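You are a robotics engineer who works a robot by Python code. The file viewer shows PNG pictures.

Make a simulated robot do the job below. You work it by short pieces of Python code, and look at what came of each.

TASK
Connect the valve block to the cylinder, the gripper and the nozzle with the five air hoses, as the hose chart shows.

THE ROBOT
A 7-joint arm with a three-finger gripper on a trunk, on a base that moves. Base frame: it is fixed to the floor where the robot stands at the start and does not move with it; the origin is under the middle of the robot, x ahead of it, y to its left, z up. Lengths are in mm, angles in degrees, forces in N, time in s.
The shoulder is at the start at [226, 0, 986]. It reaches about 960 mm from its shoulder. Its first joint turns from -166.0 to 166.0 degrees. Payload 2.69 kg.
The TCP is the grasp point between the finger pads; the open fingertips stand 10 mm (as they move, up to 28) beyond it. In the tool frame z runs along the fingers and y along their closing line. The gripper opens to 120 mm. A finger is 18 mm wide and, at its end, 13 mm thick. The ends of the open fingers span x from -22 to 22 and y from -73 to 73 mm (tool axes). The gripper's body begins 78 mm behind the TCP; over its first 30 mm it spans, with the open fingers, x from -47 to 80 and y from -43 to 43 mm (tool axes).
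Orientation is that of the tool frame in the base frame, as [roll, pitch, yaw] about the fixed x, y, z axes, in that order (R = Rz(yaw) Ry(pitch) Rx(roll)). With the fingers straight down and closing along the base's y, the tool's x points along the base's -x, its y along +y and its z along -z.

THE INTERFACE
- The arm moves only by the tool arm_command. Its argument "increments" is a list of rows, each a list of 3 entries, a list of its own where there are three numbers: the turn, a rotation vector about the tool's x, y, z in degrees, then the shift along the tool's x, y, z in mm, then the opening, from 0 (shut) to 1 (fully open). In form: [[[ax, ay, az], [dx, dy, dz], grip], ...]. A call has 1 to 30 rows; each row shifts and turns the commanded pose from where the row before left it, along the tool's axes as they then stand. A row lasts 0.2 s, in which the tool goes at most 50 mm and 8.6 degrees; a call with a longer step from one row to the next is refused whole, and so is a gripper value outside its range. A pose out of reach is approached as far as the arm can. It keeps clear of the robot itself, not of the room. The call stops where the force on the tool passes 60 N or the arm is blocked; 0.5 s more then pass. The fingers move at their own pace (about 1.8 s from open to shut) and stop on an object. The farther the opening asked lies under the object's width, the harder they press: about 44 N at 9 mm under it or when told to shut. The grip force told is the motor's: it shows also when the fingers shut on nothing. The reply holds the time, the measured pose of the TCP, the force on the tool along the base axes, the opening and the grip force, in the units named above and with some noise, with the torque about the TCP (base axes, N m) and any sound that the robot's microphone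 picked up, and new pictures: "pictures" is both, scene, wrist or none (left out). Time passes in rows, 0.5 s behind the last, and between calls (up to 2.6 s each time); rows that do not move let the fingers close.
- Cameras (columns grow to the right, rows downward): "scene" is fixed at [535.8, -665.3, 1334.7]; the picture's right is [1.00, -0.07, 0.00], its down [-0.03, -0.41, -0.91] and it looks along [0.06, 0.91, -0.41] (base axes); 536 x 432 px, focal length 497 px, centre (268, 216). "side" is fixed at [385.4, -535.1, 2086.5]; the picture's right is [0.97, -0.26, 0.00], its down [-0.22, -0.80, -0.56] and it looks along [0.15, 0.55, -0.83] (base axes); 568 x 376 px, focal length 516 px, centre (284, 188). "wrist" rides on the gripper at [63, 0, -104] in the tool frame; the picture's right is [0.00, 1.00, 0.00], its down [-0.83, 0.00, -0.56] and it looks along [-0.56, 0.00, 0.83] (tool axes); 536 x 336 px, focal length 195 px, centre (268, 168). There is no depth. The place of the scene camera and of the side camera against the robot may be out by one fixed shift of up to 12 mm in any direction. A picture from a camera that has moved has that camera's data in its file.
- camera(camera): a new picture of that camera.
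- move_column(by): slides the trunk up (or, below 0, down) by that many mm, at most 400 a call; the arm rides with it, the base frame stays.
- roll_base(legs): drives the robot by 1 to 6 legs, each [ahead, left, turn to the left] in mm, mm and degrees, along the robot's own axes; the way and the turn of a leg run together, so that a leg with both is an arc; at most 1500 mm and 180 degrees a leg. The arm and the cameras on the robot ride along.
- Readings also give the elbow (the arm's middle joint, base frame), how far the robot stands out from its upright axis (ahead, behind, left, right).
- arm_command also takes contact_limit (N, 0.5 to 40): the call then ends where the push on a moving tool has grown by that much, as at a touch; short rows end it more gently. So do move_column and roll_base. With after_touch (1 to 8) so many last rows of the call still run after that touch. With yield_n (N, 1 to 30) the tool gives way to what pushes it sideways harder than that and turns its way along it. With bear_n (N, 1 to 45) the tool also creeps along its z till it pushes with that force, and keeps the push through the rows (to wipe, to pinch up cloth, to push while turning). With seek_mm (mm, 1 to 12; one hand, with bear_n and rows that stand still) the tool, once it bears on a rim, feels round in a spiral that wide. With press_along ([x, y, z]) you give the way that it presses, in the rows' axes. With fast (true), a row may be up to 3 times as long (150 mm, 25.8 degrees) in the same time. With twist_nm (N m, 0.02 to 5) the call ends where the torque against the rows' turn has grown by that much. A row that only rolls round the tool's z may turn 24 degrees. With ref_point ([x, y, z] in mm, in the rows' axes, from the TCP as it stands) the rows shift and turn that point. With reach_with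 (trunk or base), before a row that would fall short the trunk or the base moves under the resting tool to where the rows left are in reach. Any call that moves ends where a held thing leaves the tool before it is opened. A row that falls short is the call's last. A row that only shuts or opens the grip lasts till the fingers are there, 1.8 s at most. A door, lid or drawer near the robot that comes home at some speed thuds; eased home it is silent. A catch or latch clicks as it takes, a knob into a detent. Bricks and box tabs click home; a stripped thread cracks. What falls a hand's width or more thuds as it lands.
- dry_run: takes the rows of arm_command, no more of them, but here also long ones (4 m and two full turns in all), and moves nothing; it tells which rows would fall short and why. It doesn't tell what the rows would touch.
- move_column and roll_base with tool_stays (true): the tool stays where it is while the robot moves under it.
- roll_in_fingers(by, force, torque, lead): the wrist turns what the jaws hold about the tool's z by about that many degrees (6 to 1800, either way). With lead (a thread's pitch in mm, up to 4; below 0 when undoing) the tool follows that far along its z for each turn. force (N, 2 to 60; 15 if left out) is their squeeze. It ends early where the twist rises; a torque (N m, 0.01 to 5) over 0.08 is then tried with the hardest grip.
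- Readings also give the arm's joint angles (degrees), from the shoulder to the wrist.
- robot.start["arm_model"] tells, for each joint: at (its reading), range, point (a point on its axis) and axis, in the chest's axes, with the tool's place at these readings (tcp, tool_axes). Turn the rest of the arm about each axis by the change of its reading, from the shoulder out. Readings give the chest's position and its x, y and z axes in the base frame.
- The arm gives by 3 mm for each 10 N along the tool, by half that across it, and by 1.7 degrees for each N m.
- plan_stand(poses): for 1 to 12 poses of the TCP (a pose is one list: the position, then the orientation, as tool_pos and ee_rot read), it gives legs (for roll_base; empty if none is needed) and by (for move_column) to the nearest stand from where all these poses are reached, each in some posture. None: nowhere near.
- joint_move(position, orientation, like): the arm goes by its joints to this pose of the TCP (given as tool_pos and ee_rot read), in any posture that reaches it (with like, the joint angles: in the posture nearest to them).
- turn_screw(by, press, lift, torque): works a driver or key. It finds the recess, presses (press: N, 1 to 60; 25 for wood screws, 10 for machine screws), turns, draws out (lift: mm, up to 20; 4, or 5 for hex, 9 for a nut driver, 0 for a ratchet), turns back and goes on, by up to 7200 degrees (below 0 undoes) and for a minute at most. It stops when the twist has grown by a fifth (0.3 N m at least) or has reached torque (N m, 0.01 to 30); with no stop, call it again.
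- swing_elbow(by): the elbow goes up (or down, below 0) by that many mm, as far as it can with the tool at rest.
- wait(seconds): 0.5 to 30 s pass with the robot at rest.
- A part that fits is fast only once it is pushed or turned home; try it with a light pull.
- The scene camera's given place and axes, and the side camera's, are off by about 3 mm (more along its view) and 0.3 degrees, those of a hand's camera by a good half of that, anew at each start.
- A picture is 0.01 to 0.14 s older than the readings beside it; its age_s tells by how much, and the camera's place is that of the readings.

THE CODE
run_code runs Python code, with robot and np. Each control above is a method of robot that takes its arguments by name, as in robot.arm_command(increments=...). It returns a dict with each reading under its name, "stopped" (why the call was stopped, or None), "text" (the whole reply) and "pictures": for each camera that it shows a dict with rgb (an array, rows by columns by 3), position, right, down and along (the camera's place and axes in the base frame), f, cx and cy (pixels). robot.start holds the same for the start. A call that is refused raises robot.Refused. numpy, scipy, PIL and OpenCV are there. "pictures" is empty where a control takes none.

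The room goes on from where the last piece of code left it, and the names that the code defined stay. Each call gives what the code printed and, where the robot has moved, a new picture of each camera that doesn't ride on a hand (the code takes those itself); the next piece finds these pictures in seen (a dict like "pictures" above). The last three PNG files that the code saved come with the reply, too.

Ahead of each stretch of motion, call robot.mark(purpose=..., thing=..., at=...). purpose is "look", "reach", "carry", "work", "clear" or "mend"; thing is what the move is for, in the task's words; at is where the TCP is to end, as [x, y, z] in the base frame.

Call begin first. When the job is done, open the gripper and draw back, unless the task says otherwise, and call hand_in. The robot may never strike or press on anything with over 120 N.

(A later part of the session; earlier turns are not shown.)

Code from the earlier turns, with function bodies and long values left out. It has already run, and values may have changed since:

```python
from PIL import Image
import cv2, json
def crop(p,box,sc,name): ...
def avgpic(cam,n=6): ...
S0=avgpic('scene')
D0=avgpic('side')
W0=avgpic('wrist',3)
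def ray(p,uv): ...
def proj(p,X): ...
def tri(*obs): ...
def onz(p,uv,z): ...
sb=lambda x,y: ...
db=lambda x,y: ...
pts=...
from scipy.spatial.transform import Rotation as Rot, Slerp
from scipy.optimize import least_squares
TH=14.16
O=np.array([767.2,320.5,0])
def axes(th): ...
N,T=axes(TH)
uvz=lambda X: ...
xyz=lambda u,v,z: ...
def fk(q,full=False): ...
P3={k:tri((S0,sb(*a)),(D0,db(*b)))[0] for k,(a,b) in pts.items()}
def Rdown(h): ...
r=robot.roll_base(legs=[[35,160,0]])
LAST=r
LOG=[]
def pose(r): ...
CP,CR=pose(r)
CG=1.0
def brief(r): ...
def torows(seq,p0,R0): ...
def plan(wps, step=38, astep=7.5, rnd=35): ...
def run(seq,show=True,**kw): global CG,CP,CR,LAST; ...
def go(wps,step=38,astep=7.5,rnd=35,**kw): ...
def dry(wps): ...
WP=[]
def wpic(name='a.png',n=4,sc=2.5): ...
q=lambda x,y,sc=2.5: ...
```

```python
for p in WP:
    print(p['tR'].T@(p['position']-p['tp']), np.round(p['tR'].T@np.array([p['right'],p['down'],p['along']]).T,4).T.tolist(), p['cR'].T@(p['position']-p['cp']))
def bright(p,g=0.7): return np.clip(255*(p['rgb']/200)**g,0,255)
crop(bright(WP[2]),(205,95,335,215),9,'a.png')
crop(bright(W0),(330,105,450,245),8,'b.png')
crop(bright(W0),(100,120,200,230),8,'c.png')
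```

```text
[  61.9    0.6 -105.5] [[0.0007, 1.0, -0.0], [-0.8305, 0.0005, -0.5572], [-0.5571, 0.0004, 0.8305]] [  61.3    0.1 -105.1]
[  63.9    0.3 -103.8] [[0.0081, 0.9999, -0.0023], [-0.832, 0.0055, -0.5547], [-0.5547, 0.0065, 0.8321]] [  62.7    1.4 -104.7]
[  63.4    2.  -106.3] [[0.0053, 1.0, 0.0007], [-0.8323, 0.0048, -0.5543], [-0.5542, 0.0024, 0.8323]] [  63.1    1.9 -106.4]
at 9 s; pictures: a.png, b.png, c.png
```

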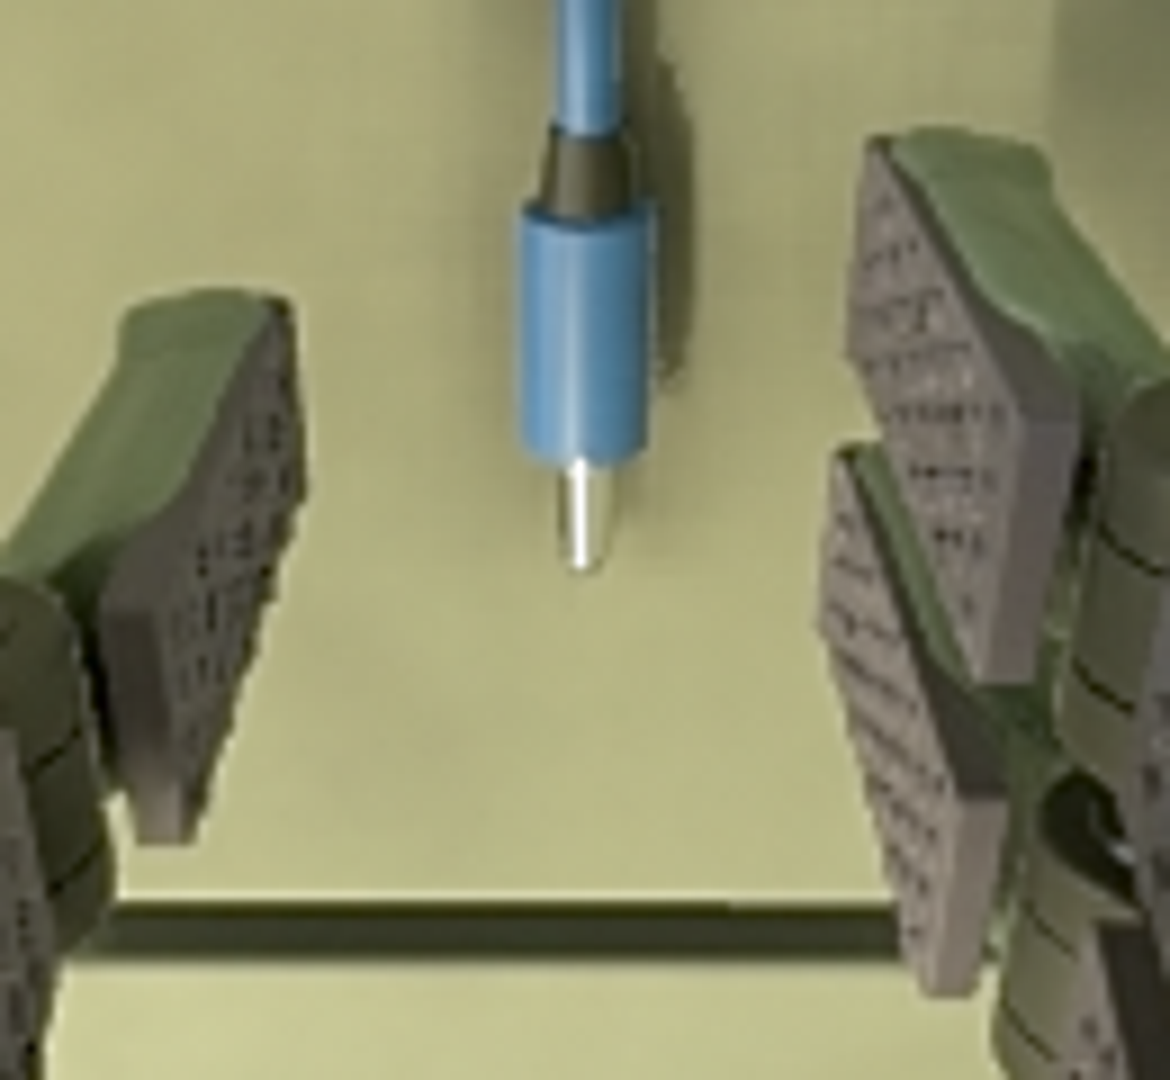

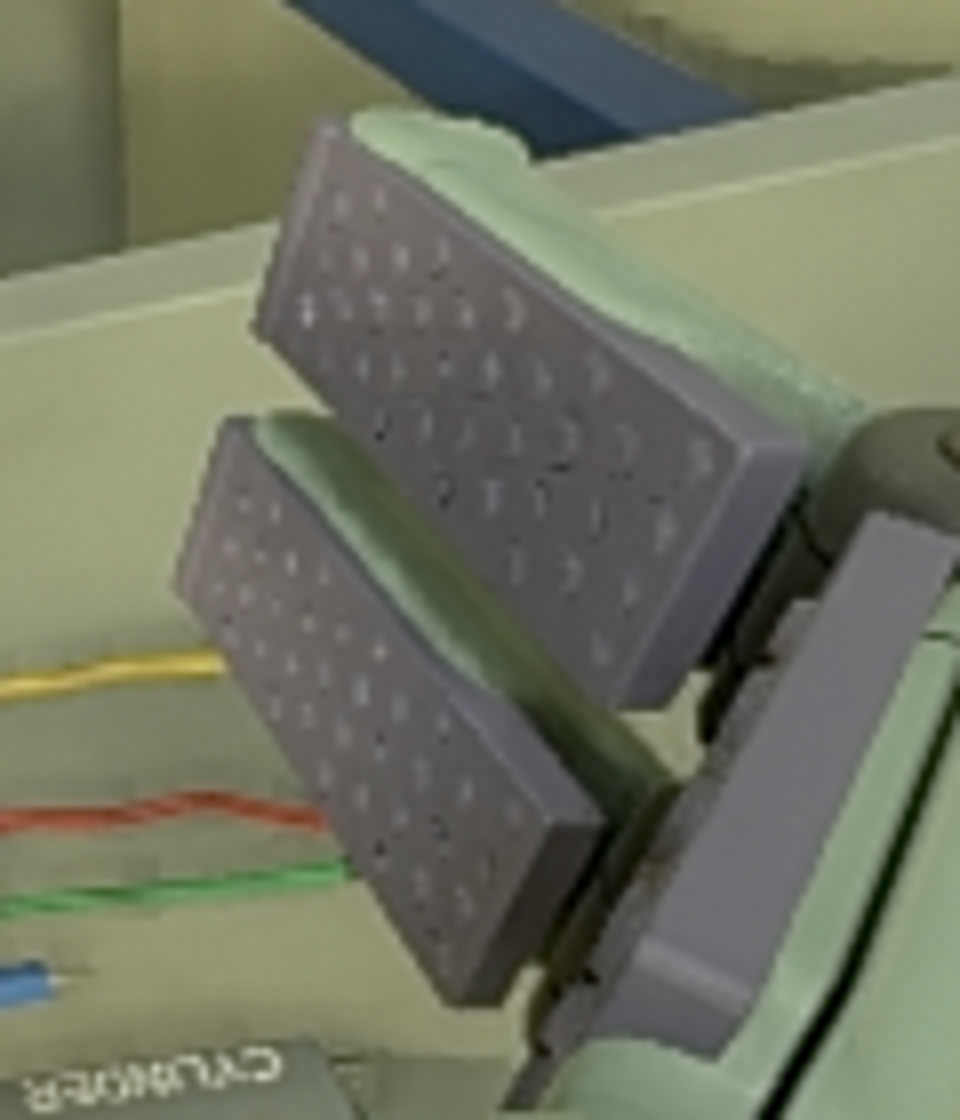

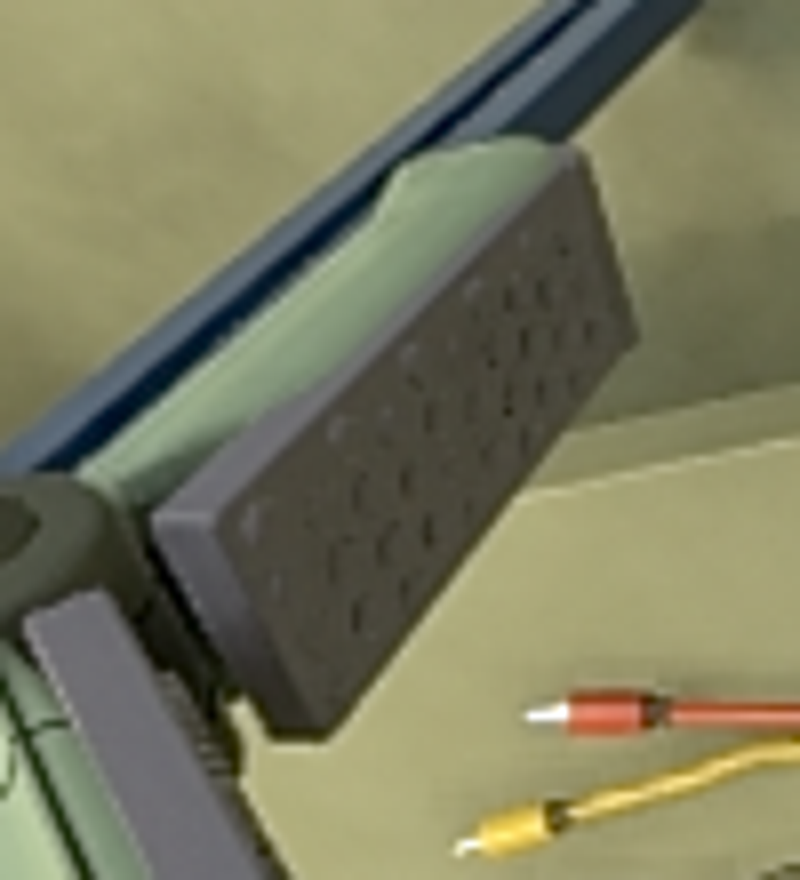

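```python
for i in range(3):
    r=robot.camera(camera='wrist');print(r.keys(),r['pictures']['wrist']['position'].tolist(),r['pictures']['wrist']['along'].tolist())
A=lambda x,y:(205+x/9,95+y/9);B=lambda x,y:(330+x/8,105+y/8);C=lambda x,y:(100+x/8,120+y/8)
ob=[(9,-21.7,1,A(293,297)),(-9,-21.7,1,A(309,490)),(22,21.7,1,A(866,137)),(4,21.7,1,A(843,355)),(-4,21.7,1,A(834,450)),(-22,21.7,1,A(816,620)),
(22,60,0,B(314,117)),(4,60,0,B(251,330)),(-4,60,0,B(222,418)),(-22,60,0,B(170,585)),(9,-60,0,C(583,147)),(-9,-60,0,C(641,340))]
Rc0=np.array([[0.0052,1,-0.0011],[-0.8313,0.0036,-0.5558],[-0.5558,0.0038,0.8313]]).T
Rc0=Rot.from_matrix(Rc0).as_matrix()
def mkcam(pos,R,f=194.7,cx=268,cy=168): return dict(position=np.array(pos,float),right=R[:,0],down=R[:,1],along=R[:,2],f=f,cx=cx,cy=cy)
def res(x):
    c=mkcam(x[:3],Rot.from_rotvec(x[3:6],degrees=True).as_matrix()@Rc0)
    return np.r_[np.concatenate([proj(c,[a,b,x[6] if k else x[7]])-uv for a,b,k,uv in ob])/0.3,x[3:6]/0.2,(x[:3]-[63,0,-104])/2,(x[7]-10)/0.4]
f=least_squares(res,[63,0,-104,0,0,0,27,10]);print(np.round(f.x,2).tolist(),f.fun)
# plug / table heights from two wrist views
for k,ob2 in {'AIR':[(WP[1],q(540,631)),(WP[2],q(909,272))],'blk body rear':[(WP[1],q(267,471)),(WP[2],q(436,368))],'blk tip':[(WP[1],q(231,507)),(WP[2],q(454,452))],'blu tip':[(WP[1],q(413,571)),(WP[2],q(674,396))],'noz low corner':[(WP[1],q(596,547)),(WP[2],q(886,123))],'block low corner':[(WP[1],q(975,293)),(WP[0],q(324,499))]}.items():
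    X,e=tri(*ob2);print(k,X,uvz(X),e)
```

```text
dict_keys(['stopped', 'text', 'taken', 'pictures']) [792.5, -41.2, 1041.4] [0.1316, -0.5339, -0.8352]
dict_keys(['stopped', 'text', 'taken', 'pictures']) [792.5, -41.2, 1041.4] [0.1316, -0.5339, -0.8352]
dict_keys(['stopped', 'text', 'taken', 'pictures']) [792.5, -41.2, 1041.4] [0.1316, -0.5339, -0.8352]
[62.42, -0.95, -102.23, -0.06, -0.23, -0.1, 27.82, 9.93] [ 0.5 -1.2  0.9  2.1 -0.9 -1.7 -0.9  0.3 -0.9 -1.8 -1.1  2.8  0.7 -0.6 -0.7  0.4  0.5 -0.8  0.1  1.2  1.1 -0.2  0.3 -0.1 -0.3 -1.1 -0.5 -0.3 -0.5
  0.9 -0.2]
AIR [865.9 -64.4 904.4] [   1.5 -397.4  904.4] [0.9, 0.9]
blk body rear [ 722.2 -152.7  865.7] [-159.4 -447.8  865.7] [0.1, 0.1]
blk tip [ 730.3 -193.5  866.6] [-161.5 -489.3  866.6] [0.3, 0.3]
blu tip [ 819.  -140.4  866.9] [ -62.5 -459.5  866.9] [0.5, 0.5]
noz low corner [860.  -30.5 859.7] [   4.1 -363.1  859.7] [0.0, 0.0]
block low corner [797.2 204.  862.9] [   0.6 -120.3  862.9] [0.5, 0.5]
at 9 s; pictures: none, as the robot has not moved
```

```python
from scipy.ndimage import map_coordinates
CAMX=np.array(f.x[:6])
def wcam(p,cx=None,d=None):
    cx=CAMX if cx is None else cx
    tp,tR=p['tp'],p['tR']
    if d is not None: tp=tp+d[:3];tR=Rot.from_rotvec(d[3:],degrees=True).as_matrix()@tR
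    c=mkcam(tp+tR@cx[:3],tR@Rot.from_rotvec(cx[3:6],degrees=True).as_matrix()@Rc0);c['rgb']=p['rgb'];return c
def sample(c,X):
    uv=proj(c,X);return np.stack([map_coordinates(c['rgb'][...,k],[uv[...,1]-.5,uv[...,0]-.5],order=1) for k in range(3)],-1)
def rect(c,X0,e1,e2,h1,h2,res=0.25):
    a,b=np.meshgrid(np.arange(-h1,h1+1e-6,res),np.arange(-h2,h2+1e-6,res))
    return sample(c,X0+a[...,None]*e1+b[...,None]*e2),a,b
Z=np.array([0,0,1.])
def ring(c,X0):
    for it in range(2):
        im,a,b=rect(c,X0,-T,-Z,17,17,0.4)
        y=im[...,0]-im[...,2]; rr=np.hypot(a,b); m=rr<(17 if it==0 else 13.5)
        def rs(x):
            r=np.hypot(a[m]-x[0],b[m]-x[1]);sg=lambda t:1/(1+np.exp(-t/x[4]))
            Mx=np.stack([sg(r-x[2]),sg(x[2]-r)*sg(r-x[3]),sg(x[3]-r)],1)
            return Mx@np.linalg.lstsq(Mx,y[m],rcond=None)[0]-y[m]
        w=np.clip(y-(y.max()+np.median(y))/2,0,None)
        x=least_squares(rs,[(w*a).sum()/w.sum(),(w*b).sum()/w.sum(),10,3.5,0.7]).x
        X0=X0-x[0]*T-x[1]*Z
    return X0,proj(c,X0),x[2:]
PN=['DOWN','UP','1','2','3','4','5','OPEN','SHUT','AIR']
PORT={k:P3[k]+[-1,4,-10.5] for k in PN}
OBS=[]
for i,ks in [(0,['DOWN','1','2','5','OPEN','SHUT']),(1,['4','5','SHUT','AIR']),(2,['AIR'])]:
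    for k in ks:
        X,uv,pr=ring(wcam(WP[i]),PORT[k]);print(i,k,uvz(X),uv*2.5,pr);OBS.append((i,k,uv))
for nm,c,j,fn in [('S',S0,0,sb),('D',D0,1,db)]:
    for k in PN:
        o,d=ray(c,fn(*pts[k][j]));X0=o+d*((O-o)@N)/(d@N)
        X,uv,pr=ring(c,X0);print(nm,k,uvz(X),uv-fn(*pts[k][j]),pr);OBS.append((nm,k,uv))
```

```text
0 DOWN [ -1.3 279.5 905.8] [1028.9  495.6] [8.8 3.3 1.1]
0 1 [ -0.7  97.8 905.1] [669.8 522.4] [8.8 3.1 1.2]
0 2 [ -0.2  50.  904.7] [580.3 529.3] [8.8 3.5 1.3]
0 5 [ -1.  -91.2 905.5] [323.  548.5] [8.8 3.1 1.3]
0 OPEN [  -1.  -207.9  905.6] [121.  563.7] [8.9 3.4 1.4]
0 SHUT [  -1.3 -265.6  905.7] [ 23.7 570.8] [8.9 3.3 1.1]
1 4 [ -0.2 -48.6 906.1] [1293.8  179.2] [8.6 4.  0.8]
1 5 [ -1.  -96.6 907. ] [1120.6  283. ] [8.9 3.8 0.7]
1 SHUT [  -1.3 -272.9  907.1] [710.3 528.9] [9.  3.5 1.2]
1 AIR [  -1.3 -396.1  907.2] [540.  631.3] [8.9 3.1 1.6]
2 AIR [  -1.3 -398.5  903.2] [908.4 273.2] [9.1 3.9 0.8]
S DOWN [  0.  287.4 914.4] [-0.1  0.1] [7.9 7.9 2.9]
S UP [  0.  226.7 914.3] [ 0.1 -0.1] [5.8 5.8 3.3]
S 1 [  0.  102.7 913.2] [0.2 0.1] [8.9 2.8 2.3]
S 2 [  0.   54.  913.4] [0.2 0. ] [9.2 1.1 2.4]
S 3 [ -0.    5.8 913. ] [ 0.2 -0. ] [7.8 3.4 2.7]
S 4 [  0.  -42.3 912.8] [0.2 0. ] [8.2 2.2 2.6]
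S 5 [ -0.  -90.5 912.7] [0.1 0.2] [8.6 1.4 2.4]
S OPEN [  -0.  -209.7  912.3] [0.1 0.1] [9.2 1.6 2. ]
S SHUT [   0.  -269.8  912. ] [0.2 0.2] [8.9 2.7 1.9]
S AIR [   0.  -395.2  911.8] [0.  0.3] [8.9 3.  1.5]
D DOWN [ -0.  272.9 921.9] [0.3 0.1] [12.4  7.5  2.1]
D UP [ -0.  213.2 922.7] [ 0.1 -0.4] [  9.7 -30.    2.8]
D 1 [ -0.   90.4 922.6] [-0.1 -0.1] [10.5  5.9  1.6]
D 2 [  0.   42.8 921.8] [-0.1  0.2] [10.9  6.8  2.2]
D 3 [ -0.   -5.2 922. ] [0.1 0.2] [7.5 7.5 3.3]
D 4 [ -0.  -52.9 921.9] [-0.1  0. ] [8.5 4.8 3.1]
D 5 [  -0.  -100.7  922.2] [ 0.1 -0.3] [10.8  6.4  1.8]
D OPEN [  -0.  -219.3  922. ] [ 0.3 -0.2] [11.5  7.7  1.9]
D SHUT [  -0.  -278.9  922.1] [ 0.3 -0.3] [ 9.7 -8.7  2.5]
D AIR [  -0.  -403.4  922.3] [ 0.5 -0.4] [7.2 6.9 3.2]
at 9 s; pictures: none, as the robot has not moved
```

```python
# free points: (name, [(view, uv)...], height over table or None)
FP=[('blkrear',[(1,q(267,471)),(2,q(436,368))],'r'),('blktip',[(1,q(231,507)),(2,q(454,452))],'r'),('blutip',[(1,q(413,571)),(2,q(674,396))],'r'),
('blkL',[(0,q(814,242)),('S',sb(252,315)),('D',db(272,346))],'r'),('grnL',[(0,q(1182,271)),('S',sb(219,221)),('D',db(206,194))],'r'),('yelR',[(1,q(391,134)),('S',sb(402,709)),('D',db(490,836))],'r'),('bluR',[(2,q(675,328)),('S',sb(932,908)),('D',db(822,962))],'r'),
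('nozc',[(1,q(596,547)),(2,q(886,123))],0),('blkc',[(1,q(975,293)),(0,q(324,499))],0)]
def fixcam(c,d):
    R=Rot.from_rotvec(d[3:],degrees=True).as_matrix()@np.array([c['right'],c['down'],c['along']]).T
    o=mkcam(c['position']+d[:3],R,c['f'],c['cx'],c['cy']);o['rgb']=np.asarray(c['rgb'],float);return o
def ports_of(x):
    n,t=axes(x[0]);vs=[x[3]+30,x[3]-30]+[x[4]+x[7]*j for j in (2,1,0,-1,-2)]+[x[5]+30,x[5]-30,x[6]]
    return {k:O+x[1]*n+v*t+Z*x[2] for k,v in zip(PN,vs)}
def bundle():
    global CAMX,PORT,SD,DD,DW,ZT,BX
    nw=len(WP)
    def unpack(x): return x[:8],x[8],x[9:17],x[17:23],x[23:29],x[29:32],x[32:32+6*nw].reshape(nw,6),x[32+6*nw:].reshape(-1,3)
    def rs(x):
        px,zt,cx,sd,dd,sh,dw,fp=unpack(x)
        cams={i:wcam(WP[i],cx[:6],dw[i]) for i in range(nw)};cams['S']=fixcam(S0,sd);cams['D']=fixcam(D0,dd)
        Pp=ports_of(px);o=[res(cx),(sd[:3]-sh)/3,sd[3:]/.3,(dd[:3]-sh)/3,dd[3:]/.3,sh/7,(dw/[.5,.5,.5,.15,.15,.15]).ravel()]
        o+=[(proj(cams[i],Pp[k])-uv)/0.25 for i,k,uv in OBS]
        for (nm,ob3,h),X in zip(FP,fp):
            o+=[(proj(cams[i],X)-uv)/0.7 for i,uv in ob3]
            if h is not None:o.append([(X[2]-zt-(7.5 if h=='r' else h))/0.7])
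        return np.concatenate(o)
    x0=np.r_[TH,0,905,248,2,-243,-398,48,860,CAMX,27.8,10,np.zeros(15+6*nw),np.concatenate([tri(*[({'S':S0,'D':D0}.get(i) or WP[i],uv) for i,uv in ob3])[0] for _,ob3,_ in FP])]
    F=least_squares(rs,x0,loss='soft_l1',f_scale=2);px,ZT,cx,SD,DD,sh,DW,fp=unpack(F.x);CAMX=cx[:6];PORT=ports_of(px);BX=px
    sg=np.sqrt(np.diag(np.linalg.inv(F.jac.T@F.jac)))
    print('ports',np.round(px,2).tolist(),'zt',round(ZT,2),'cam',np.round(cx,2).tolist(),'\nsig',np.round(sg[:17],2).tolist(),'rms',np.sqrt(np.mean(F.fun**2)),SD,DD);print(DW[-4:])
    return fp
fp=bundle();print(fp)
c=wcam(WP[2],d=DW[2])
for nm,uv in {'L':A(520,330),'R':A(652,330),'rear':A(588,203),'front':A(584,447),'tip':A(582,574),'boot':A(588,128),'pinL':A(558,500),'pinR':A(608,500),'hoseL':A(556,60),'hoseR':A(622,60)}.items():
    X=onz(c,uv,ZT+7.5);print(nm,X,uvz(X))
im,a,b=rect(c,xyz(-64,-430,ZT+7.5),-T,-N,50,20,0.1);Image.fromarray(np.clip(255*(im/200)**.7,0,255).astype(np.uint8)).save('a.png')
```

```text
ports [14.02, 0.74, 903.16, 250.67, 0.77, -244.18, -398.98, 48.03] zt 858.88 cam [62.11, -0.49, -102.42, 0.08, -0.06, -0.0, 27.74, 9.91] 
sig [0.09, 0.57, 0.78, 0.91, 0.42, 0.48, 0.6, 0.11, 0.95, 0.31, 0.31, 0.45, 0.11, 0.14, 0.08, 0.52, 0.4] rms 0.5913963633992276 [-1.1  0.6 -8.7 -0.2 -0.2 -0.2] [ -1.4   3.2 -12.4  -0.    0.1  -0.1]
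[[-0.2  0.   0.3 -0.  -0.  -0.2]
 [-0.4  0.1 -0.9  0.   0.1  0. ]
 [ 0.7 -0.1  0.5  0.  -0.1 -0. ]]
[[ 722.2 -152.7  866.2]
 [ 729.9 -193.6  866.4]
 [ 817.5 -141.4  866.5]
 [ 602.1  458.4  866.4]
 [ 590.5  627.8  866.4]
 [ 637.1   23.3  866.6]
 [ 810.  -113.   866.2]
 [ 858.2  -33.   858.8]
 [ 798.7  201.9  858.8]]
L [ 803.6 -114.9  866.4] [ -71.2 -431.1  866.4]
R [ 817.  -111.5  866.4] [ -57.4 -431.1  866.4]
rear [ 807.1 -100.   866.4] [ -64.2 -417.5  866.4]
front [ 813.5 -126.5  866.4] [ -64.5 -444.7  866.4]
tip [ 817.3 -142.1  866.4] [ -64.6 -460.8  866.4]
boot [805.2 -92.8 866.4] [ -64.3 -410.   866.4]
pinL [ 812.3 -133.5  866.4] [ -67.3 -451.2  866.4]
pinR [ 817.7 -132.1  866.4] [ -61.8 -451.2  866.4]
hoseL [800.6 -87.2 866.4] [ -67.4 -403.5  866.4]
hoseR [806.7 -85.7 866.4] [ -61.  -403.5  866.4]
at 9 s; pictures: a.png
```

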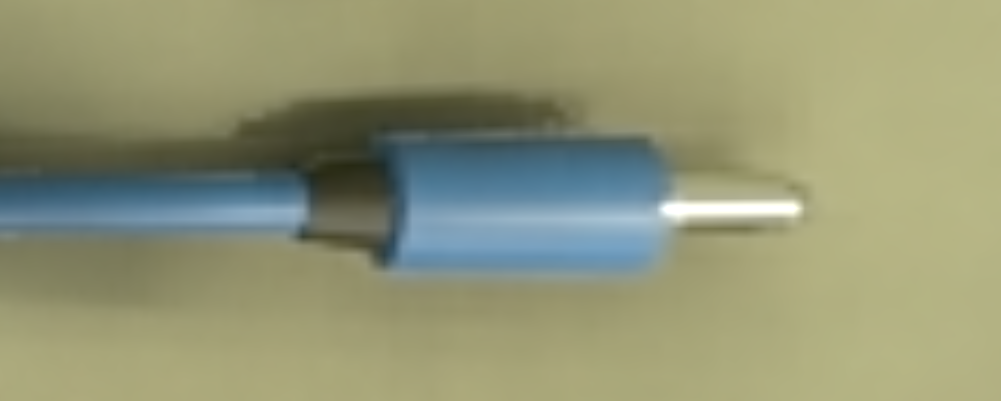

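```python
front=xyz(-64.4,-443.7,ZT+7); hd=14.16-90-0.6
def reframe():
    global TH,O,N,T
    TH=BX[0];N,T=axes(TH);O=PORT['3']*[1,1,0]
reframe()
dv=lambda h:axes(h)[0]
GX=23.3; ZG=888.0
g=front-GX*dv(hd);g[2]=ZG
robot.mark(purpose='reach',thing='blue hose, right plug',at=g.tolist())
seq=plan([(g,hd,30)],step=22)
seq+=[(g,Rdown(hd),0.0)]
run(seq)
w=wpic()
def toolcam(w):
    c=mkcam(CAMX[:3],Rot.from_rotvec(CAMX[3:6],degrees=True).as_matrix()@Rc0);c['rgb']=w['rgb'];return c
def gridimg(im,a0,b0,res,name,st=10,sa=1,sb_=1):
    # a0,b0: coordinates of the top left pixel; sa,sb_: their signs along columns and rows
    im=np.ascontiguousarray(np.clip(255*(np.clip(im,0,None)/190)**.7,0,255).astype(np.uint8));H,W=im.shape[:2]
    for k in range(-100,100):
        x=int(round((k*st-a0)*sa/res));y=int(round((k*st-b0)*sb_/res))
        if 0<=x<W: im[::4,x]=(255,255,255);cv2.putText(im,str(k*st),(x+2,12),0,.45,(255,255,0),1)
        if 0<=y<H: im[y,::4]=(255,255,255);cv2.putText(im,str(k*st),(2,y-2),0,.45,(0,255,255),1)
    Image.fromarray(im).save(name)
def inhand(w,z=22,name='b.png'):
    im,a,b=rect(toolcam(w),np.array([-10,0,z]),np.array([-1,0,0]),np.array([0,-1,0]),45,20,0.08);gridimg(im,35,20,0.08,name,10,-1,-1)
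inhand(w)
```

```text
t 11.5 pos [ 809.3 -103.3  889. ] uvz [ -62.6 -422.1  889. ] rot [-180.0, 0.2, 103.4] F [-0.9, 0.1, 0.0] M [-0.01, 0.05, -0.02] open 14.5 37.3 q [62.7, 102.9, -85.8, 72.2, -79.0, 97.9, -92.7] elb [451.1, -138.4, 1068.5] stop None
   >> joints allow a turn about the tool's z of: [270.0, -80.0]
   err [ 1.5 -0.5  1. ]
at 12 s; pictures: scene, side, a.png, b.png
```

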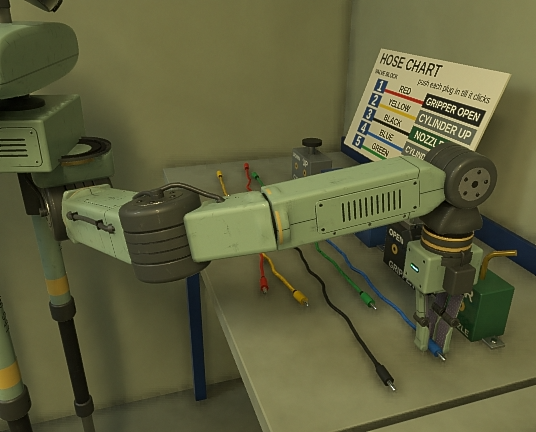

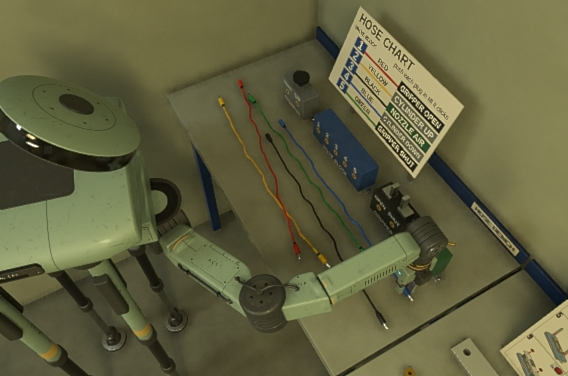

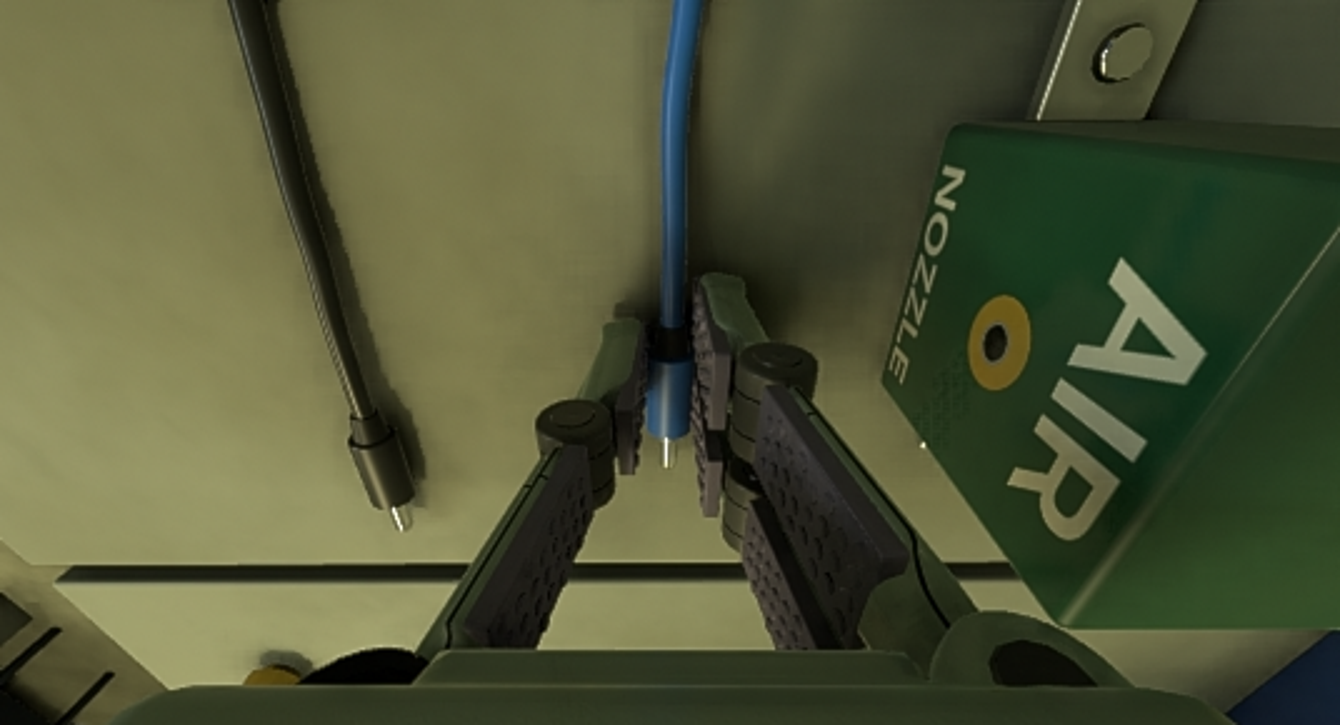

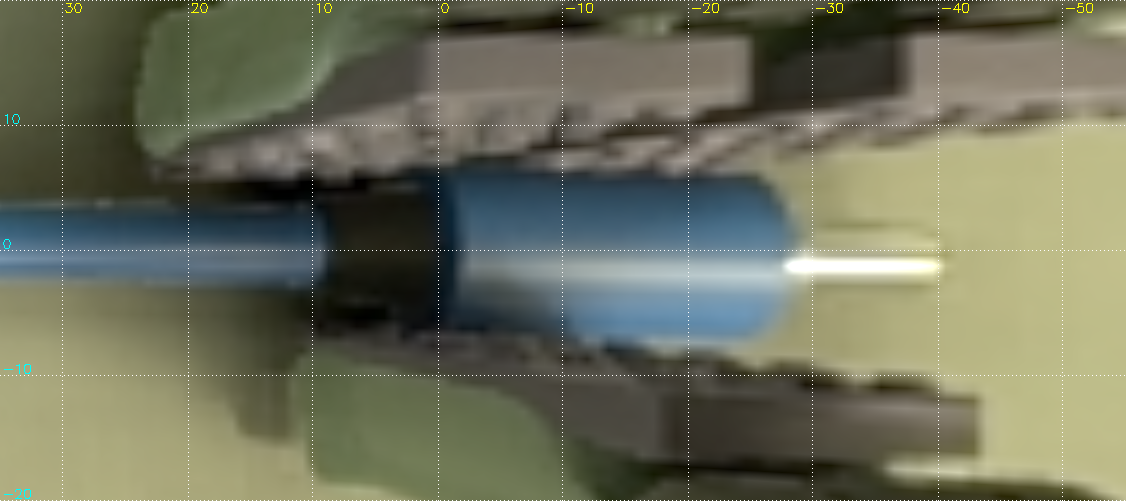

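```python
X,uv,pr=ring(wcam(WP[3]),PORT['AIR']);print(uvz(X),pr);OBS.append((3,'AIR',uv))
FP[0][1].append((3,q(372,437)));FP[1][1].append((3,q(405,530)));FP[7][1].append((3,q(950,127)))
fp=bundle();reframe()
def tcp_for(k,gap,tip=(-40,-1,22.3),yaw=0):
    R=Rdown(TH+yaw);return PORT[k]-gap*N-R@np.array(tip)
tip=(-40,-1.0,22.5);yw=1.3
tgt=tcp_for('4',8,tip,yw)
robot.mark(purpose='carry',thing='blue hose, plug for valve port 4',at=tgt.tolist())
go([(xyz(-68,-415,945),-66,None),(xyz(-85,-270,965),0,None),(xyz(-75,-75,945),TH+yw,None),(tgt,TH+yw,None)],step=30)
w=wpic();inhand(w,22.5)
```

```text
[   0.  -400.2  905.5] [9.  4.1 0.4]
ports [14.08, 0.38, 903.34, 250.09, -0.01, -245.27, -400.41, 48.07] zt 858.69 cam [62.32, -0.55, -102.31, 0.06, -0.17, -0.01, 27.68, 9.91] 
sig [0.09, 0.54, 0.72, 0.89, 0.41, 0.45, 0.52, 0.11, 0.88, 0.3, 0.3, 0.45, 0.1, 0.14, 0.08, 0.52, 0.4] rms 0.6093433233289739 [-0.9 -1.4 -7.5 -0.2 -0.2 -0.1] [ -1.3   1.8 -10.8  -0.    0.1  -0.1]
[[-0.2  0.   0.4 -0.  -0.  -0.2]
 [-0.1 -0.  -0.7  0.   0.1  0. ]
 [ 1.6 -0.4  0.6  0.  -0.1 -0. ]
 [-0.6  0.4 -0.2 -0.   0.   0. ]]
t 16.1 pos [732.9 264.6 924.9] uvz [-48.  -46.6 924.9] rot [179.9, 0.2, -164.5] F [-0.2, -0.6, 0.3] M [-0.01, 0.0, 0.01] open 14.5 43.4 q [40.7, 106.0, -77.1, 100.6, -71.7, 99.0, -132.2] elb [547.1, -38.1, 1093.2] stop None
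   >> joints allow a turn about the tool's z of: [310.0, -40.0]
   err [-0.3  1.3 -0.9]
at 16 s; pictures: scene, side, a.png, b.png
```

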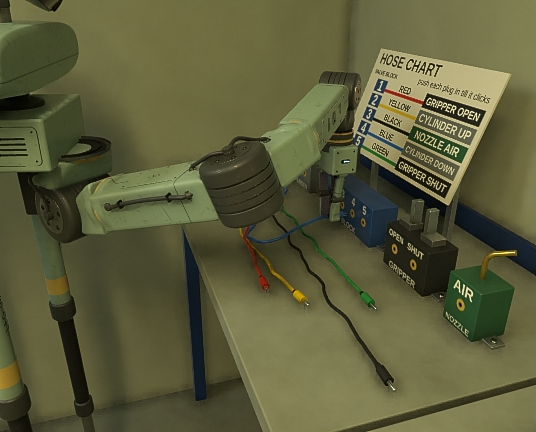

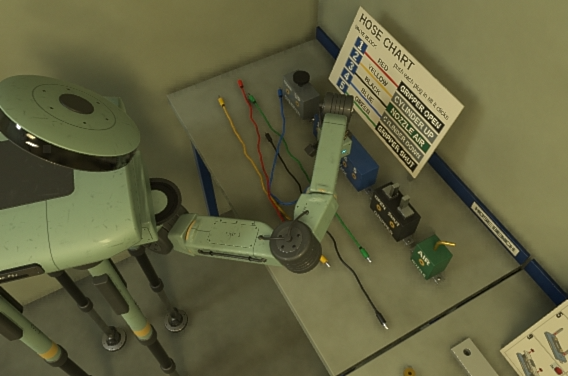

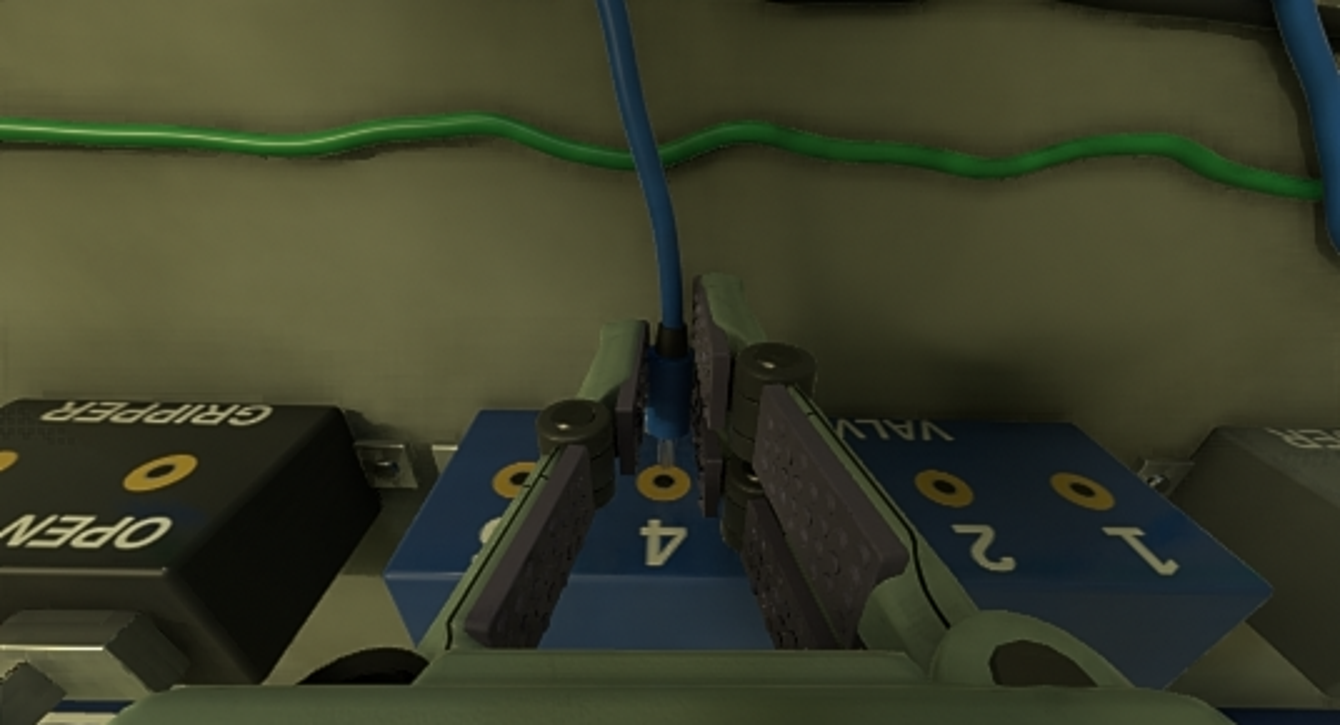

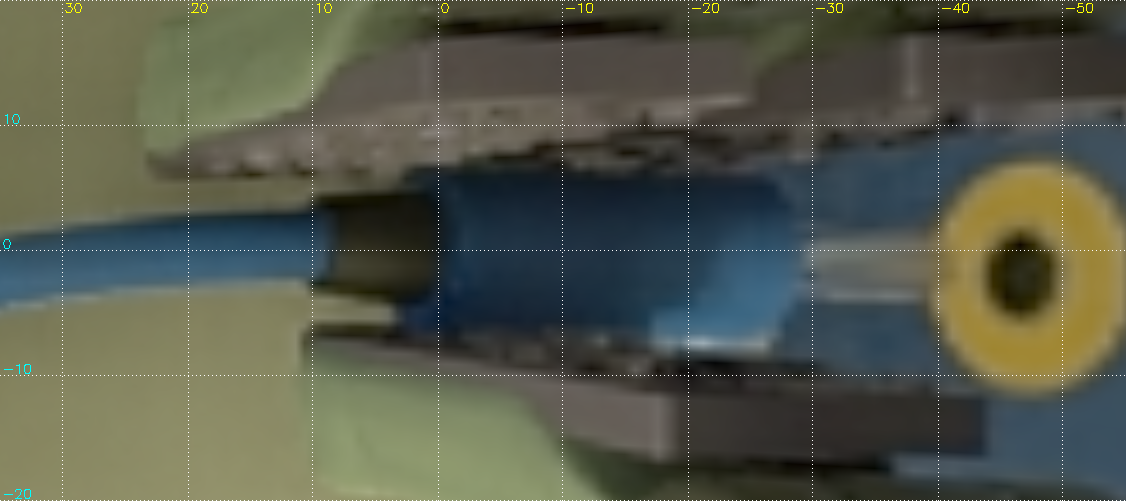

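```python
def addports(ks,k0):
    i=len(WP)-1
    for k in ks:
        X,uv,pr=ring(wcam(WP[i]),PORT[k]);ok=8.4<pr[0]<9.6 and 2.8<pr[1]<4.6 and np.linalg.norm(X-PORT[k])<6
        print(k,uvz(X)-uvz(PORT[k]),pr,ok)
        if ok:OBS.append((i,k,uv))
    bundle();reframe()
    w=WP[i];tp=w['tp']+DW[i][:3];tR=Rot.from_rotvec(DW[i][3:],degrees=True).as_matrix()@w['tR']
    h=tR.T@(PORT[k0]-tp);print('hole in tool',np.round(h,2).tolist(),'true-cmd',tp-CP);return h
h=addports(['4','2','1','OPEN'],'4')
print('plug z in tool',WP[3]['tp'][2]+DW[3][2]-ZT-7)
```

```text
4 [ 0.   0.6 -1.9] [9.  3.8 0.7] True
2 [-0.   1.1 -2.1] [9.1 3.9 0.8] True
1 [ 0.   1.4 -2.2] [9.  3.9 0.9] True
OPEN [-0.  -0.1 -1.5] [9.2 3.9 0.9] True
ports [14.13, -0.19, 902.79, 250.4, 0.21, -245.17, -400.49, 48.06] zt 858.26 cam [62.27, -0.57, -102.34, 0.06, -0.14, -0.03, 27.7, 9.91] 
sig [0.08, 0.46, 0.67, 0.84, 0.35, 0.43, 0.51, 0.11, 0.86, 0.3, 0.27, 0.45, 0.09, 0.14, 0.07, 0.52, 0.4] rms 0.6077717403823233 [-0.8 -2.2 -7.2 -0.2 -0.2 -0.1] [ -1.3   1.4 -10.4  -0.    0.1  -0. ]
[[-0.3  0.1 -1.1  0.   0.1  0.1]
 [ 1.5 -0.4  0.5  0.  -0.1 -0. ]
 [-0.7  0.4 -0.4 -0.   0.   0. ]
 [ 0.4 -0.2  0.7  0.  -0.  -0. ]]
hole in tool [-47.34, -2.14, 22.98] true-cmd [ 0.1  1.1 -0.3]
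plug z in tool 23.32082741532372
at 16 s; pictures: none, as the robot has not moved
```

```python
def push(k,dist,dy=0,dz=0,dyaw=0,thing='',lim=30,tipx=-40):
    R=Rot.from_euler('z',dyaw,degrees=True).as_matrix()@CR
    p0=CP+CR@np.array([tipx,dy,dz])-R@np.array([tipx,0,0])
    robot.mark(purpose='work',thing=thing,at=(p0+dist*N).tolist())
    fr=[.08,.2,.33,.47,.61,.74,.85,.94,1]
    return run([(p0+dist*x*N,R,CG) for x in fr],contact_limit=lim)
r=push('4',26,dy=-0.4,thing='blue hose plug into valve port 4')
w=wpic();inhand(w,23)
```

```text
t 18.2 pos [755.1 268.9 928.1] uvz [-25.3 -48.1 928.1] rot [179.8, -0.4, -164.3] F [-9.7, -1.5, 1.9] M [-0.03, 0.13, 0.07] open 14.5 43.8 q [37.6, 105.8, -78.5, 95.2, -72.5, 99.7, -135.0] elb [553.6, -22.1, 1090.1] stop None
   >> joints allow a turn about the tool's z of: [310.0, -40.0]
   >> heard: snap
   err [-3.4 -0.3  2.3]
at 18 s; pictures: scene, side, a.png, b.png
```

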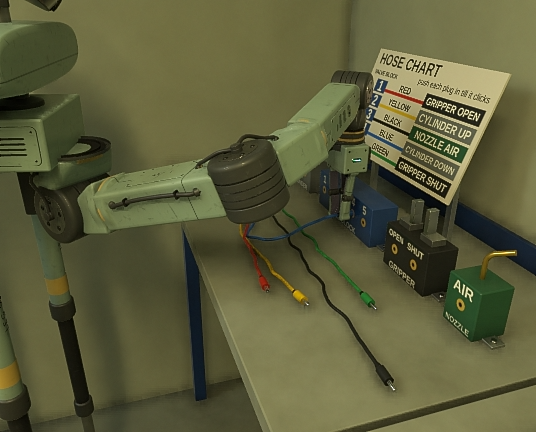

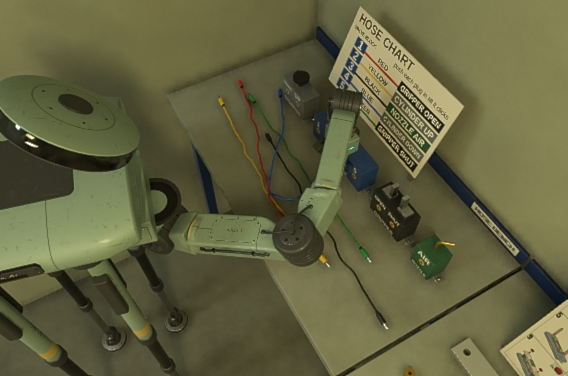

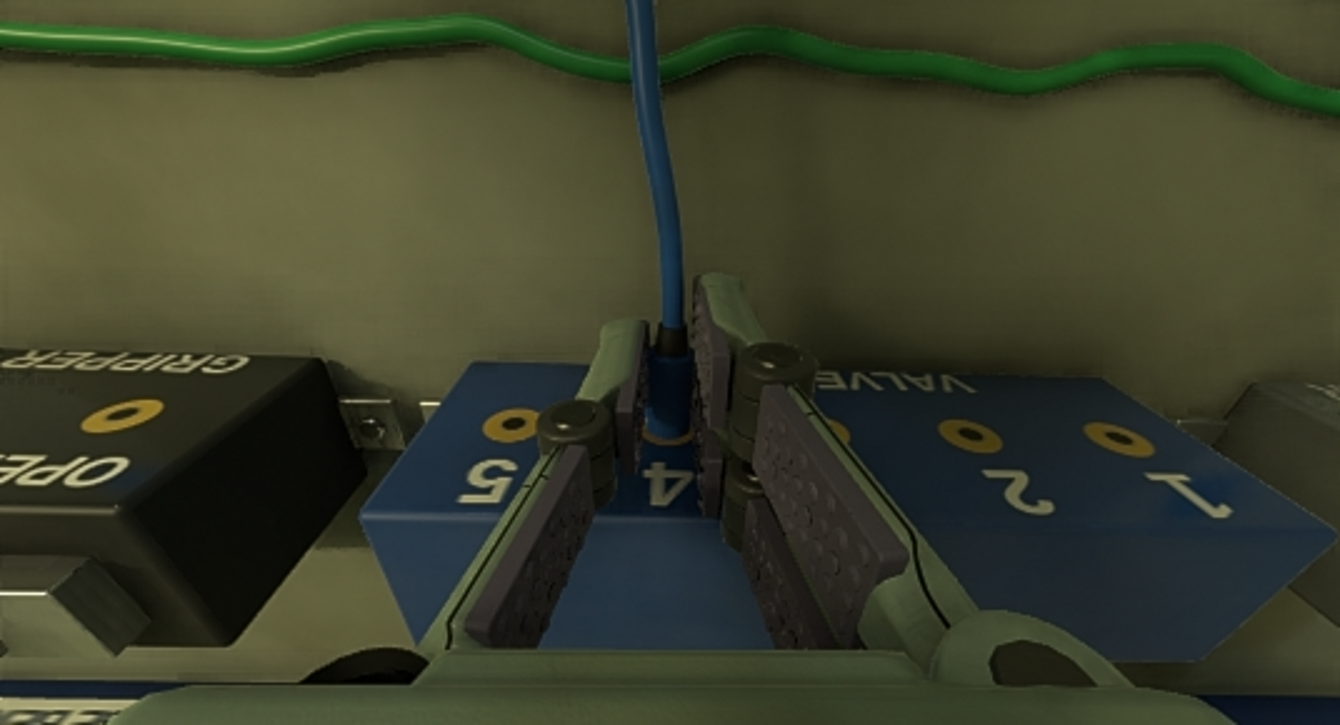

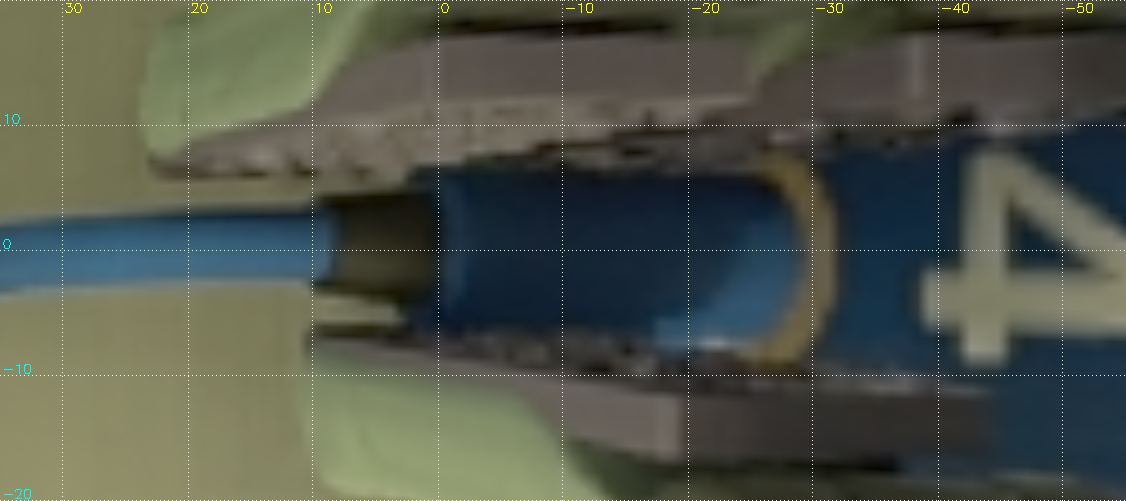

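```python
def pull(d,thing):
    robot.mark(purpose='work',thing=thing,at=(CP-d*N).tolist())
    return run([(CP-d*x*N,CR,CG) for x in (.6,1)])
r=pull(4.2,'light pull on the blue hose plug in valve port 4')
w=wpic(None);inhand(w,23)
def top(name='c.png',box=(-340,60,-520,500),res=0.8,cams=('side','scene')):
    global SC,DC
    SC=fixcam(avgpic('scene',4),SD);DC=fixcam(avgpic('side',4),DD)
    u0,u1,v0,v1=box;ims=[]
    for c in cams:
        im,a,b=rect({'side':DC,'scene':SC}[c],xyz((u0+u1)/2,(v0+v1)/2,ZT+7),-T,-N,(v1-v0)/2,(u1-u0)/2,res)
        gridimg(im,v1,u1,res,name,50 if res>.4 else 20,-1,-1);ims.append(np.array(Image.open(name)))
    Image.fromarray(np.vstack(ims)).save(name)
top();top('a.png',(-160,20,130,460),0.3)
```

```text
t 18.8 pos [755.1 268.9 927.9] uvz [-25.3 -48.1 927.9] rot [179.7, 0.1, -164.4] F [-0.6, 3.5, -0.8] M [0.03, 0.01, 0.09] open 14.5 43.3 q [38.1, 105.8, -78.3, 95.8, -72.7, 99.3, -134.8] elb [553.6, -24.1, 1091.0] stop None
   >> joints allow a turn about the tool's z of: [310.0, -40.0]
   err [0.6 0.7 2.1]
at 19 s; pictures: scene, side, b.png, c.png, a.png
```

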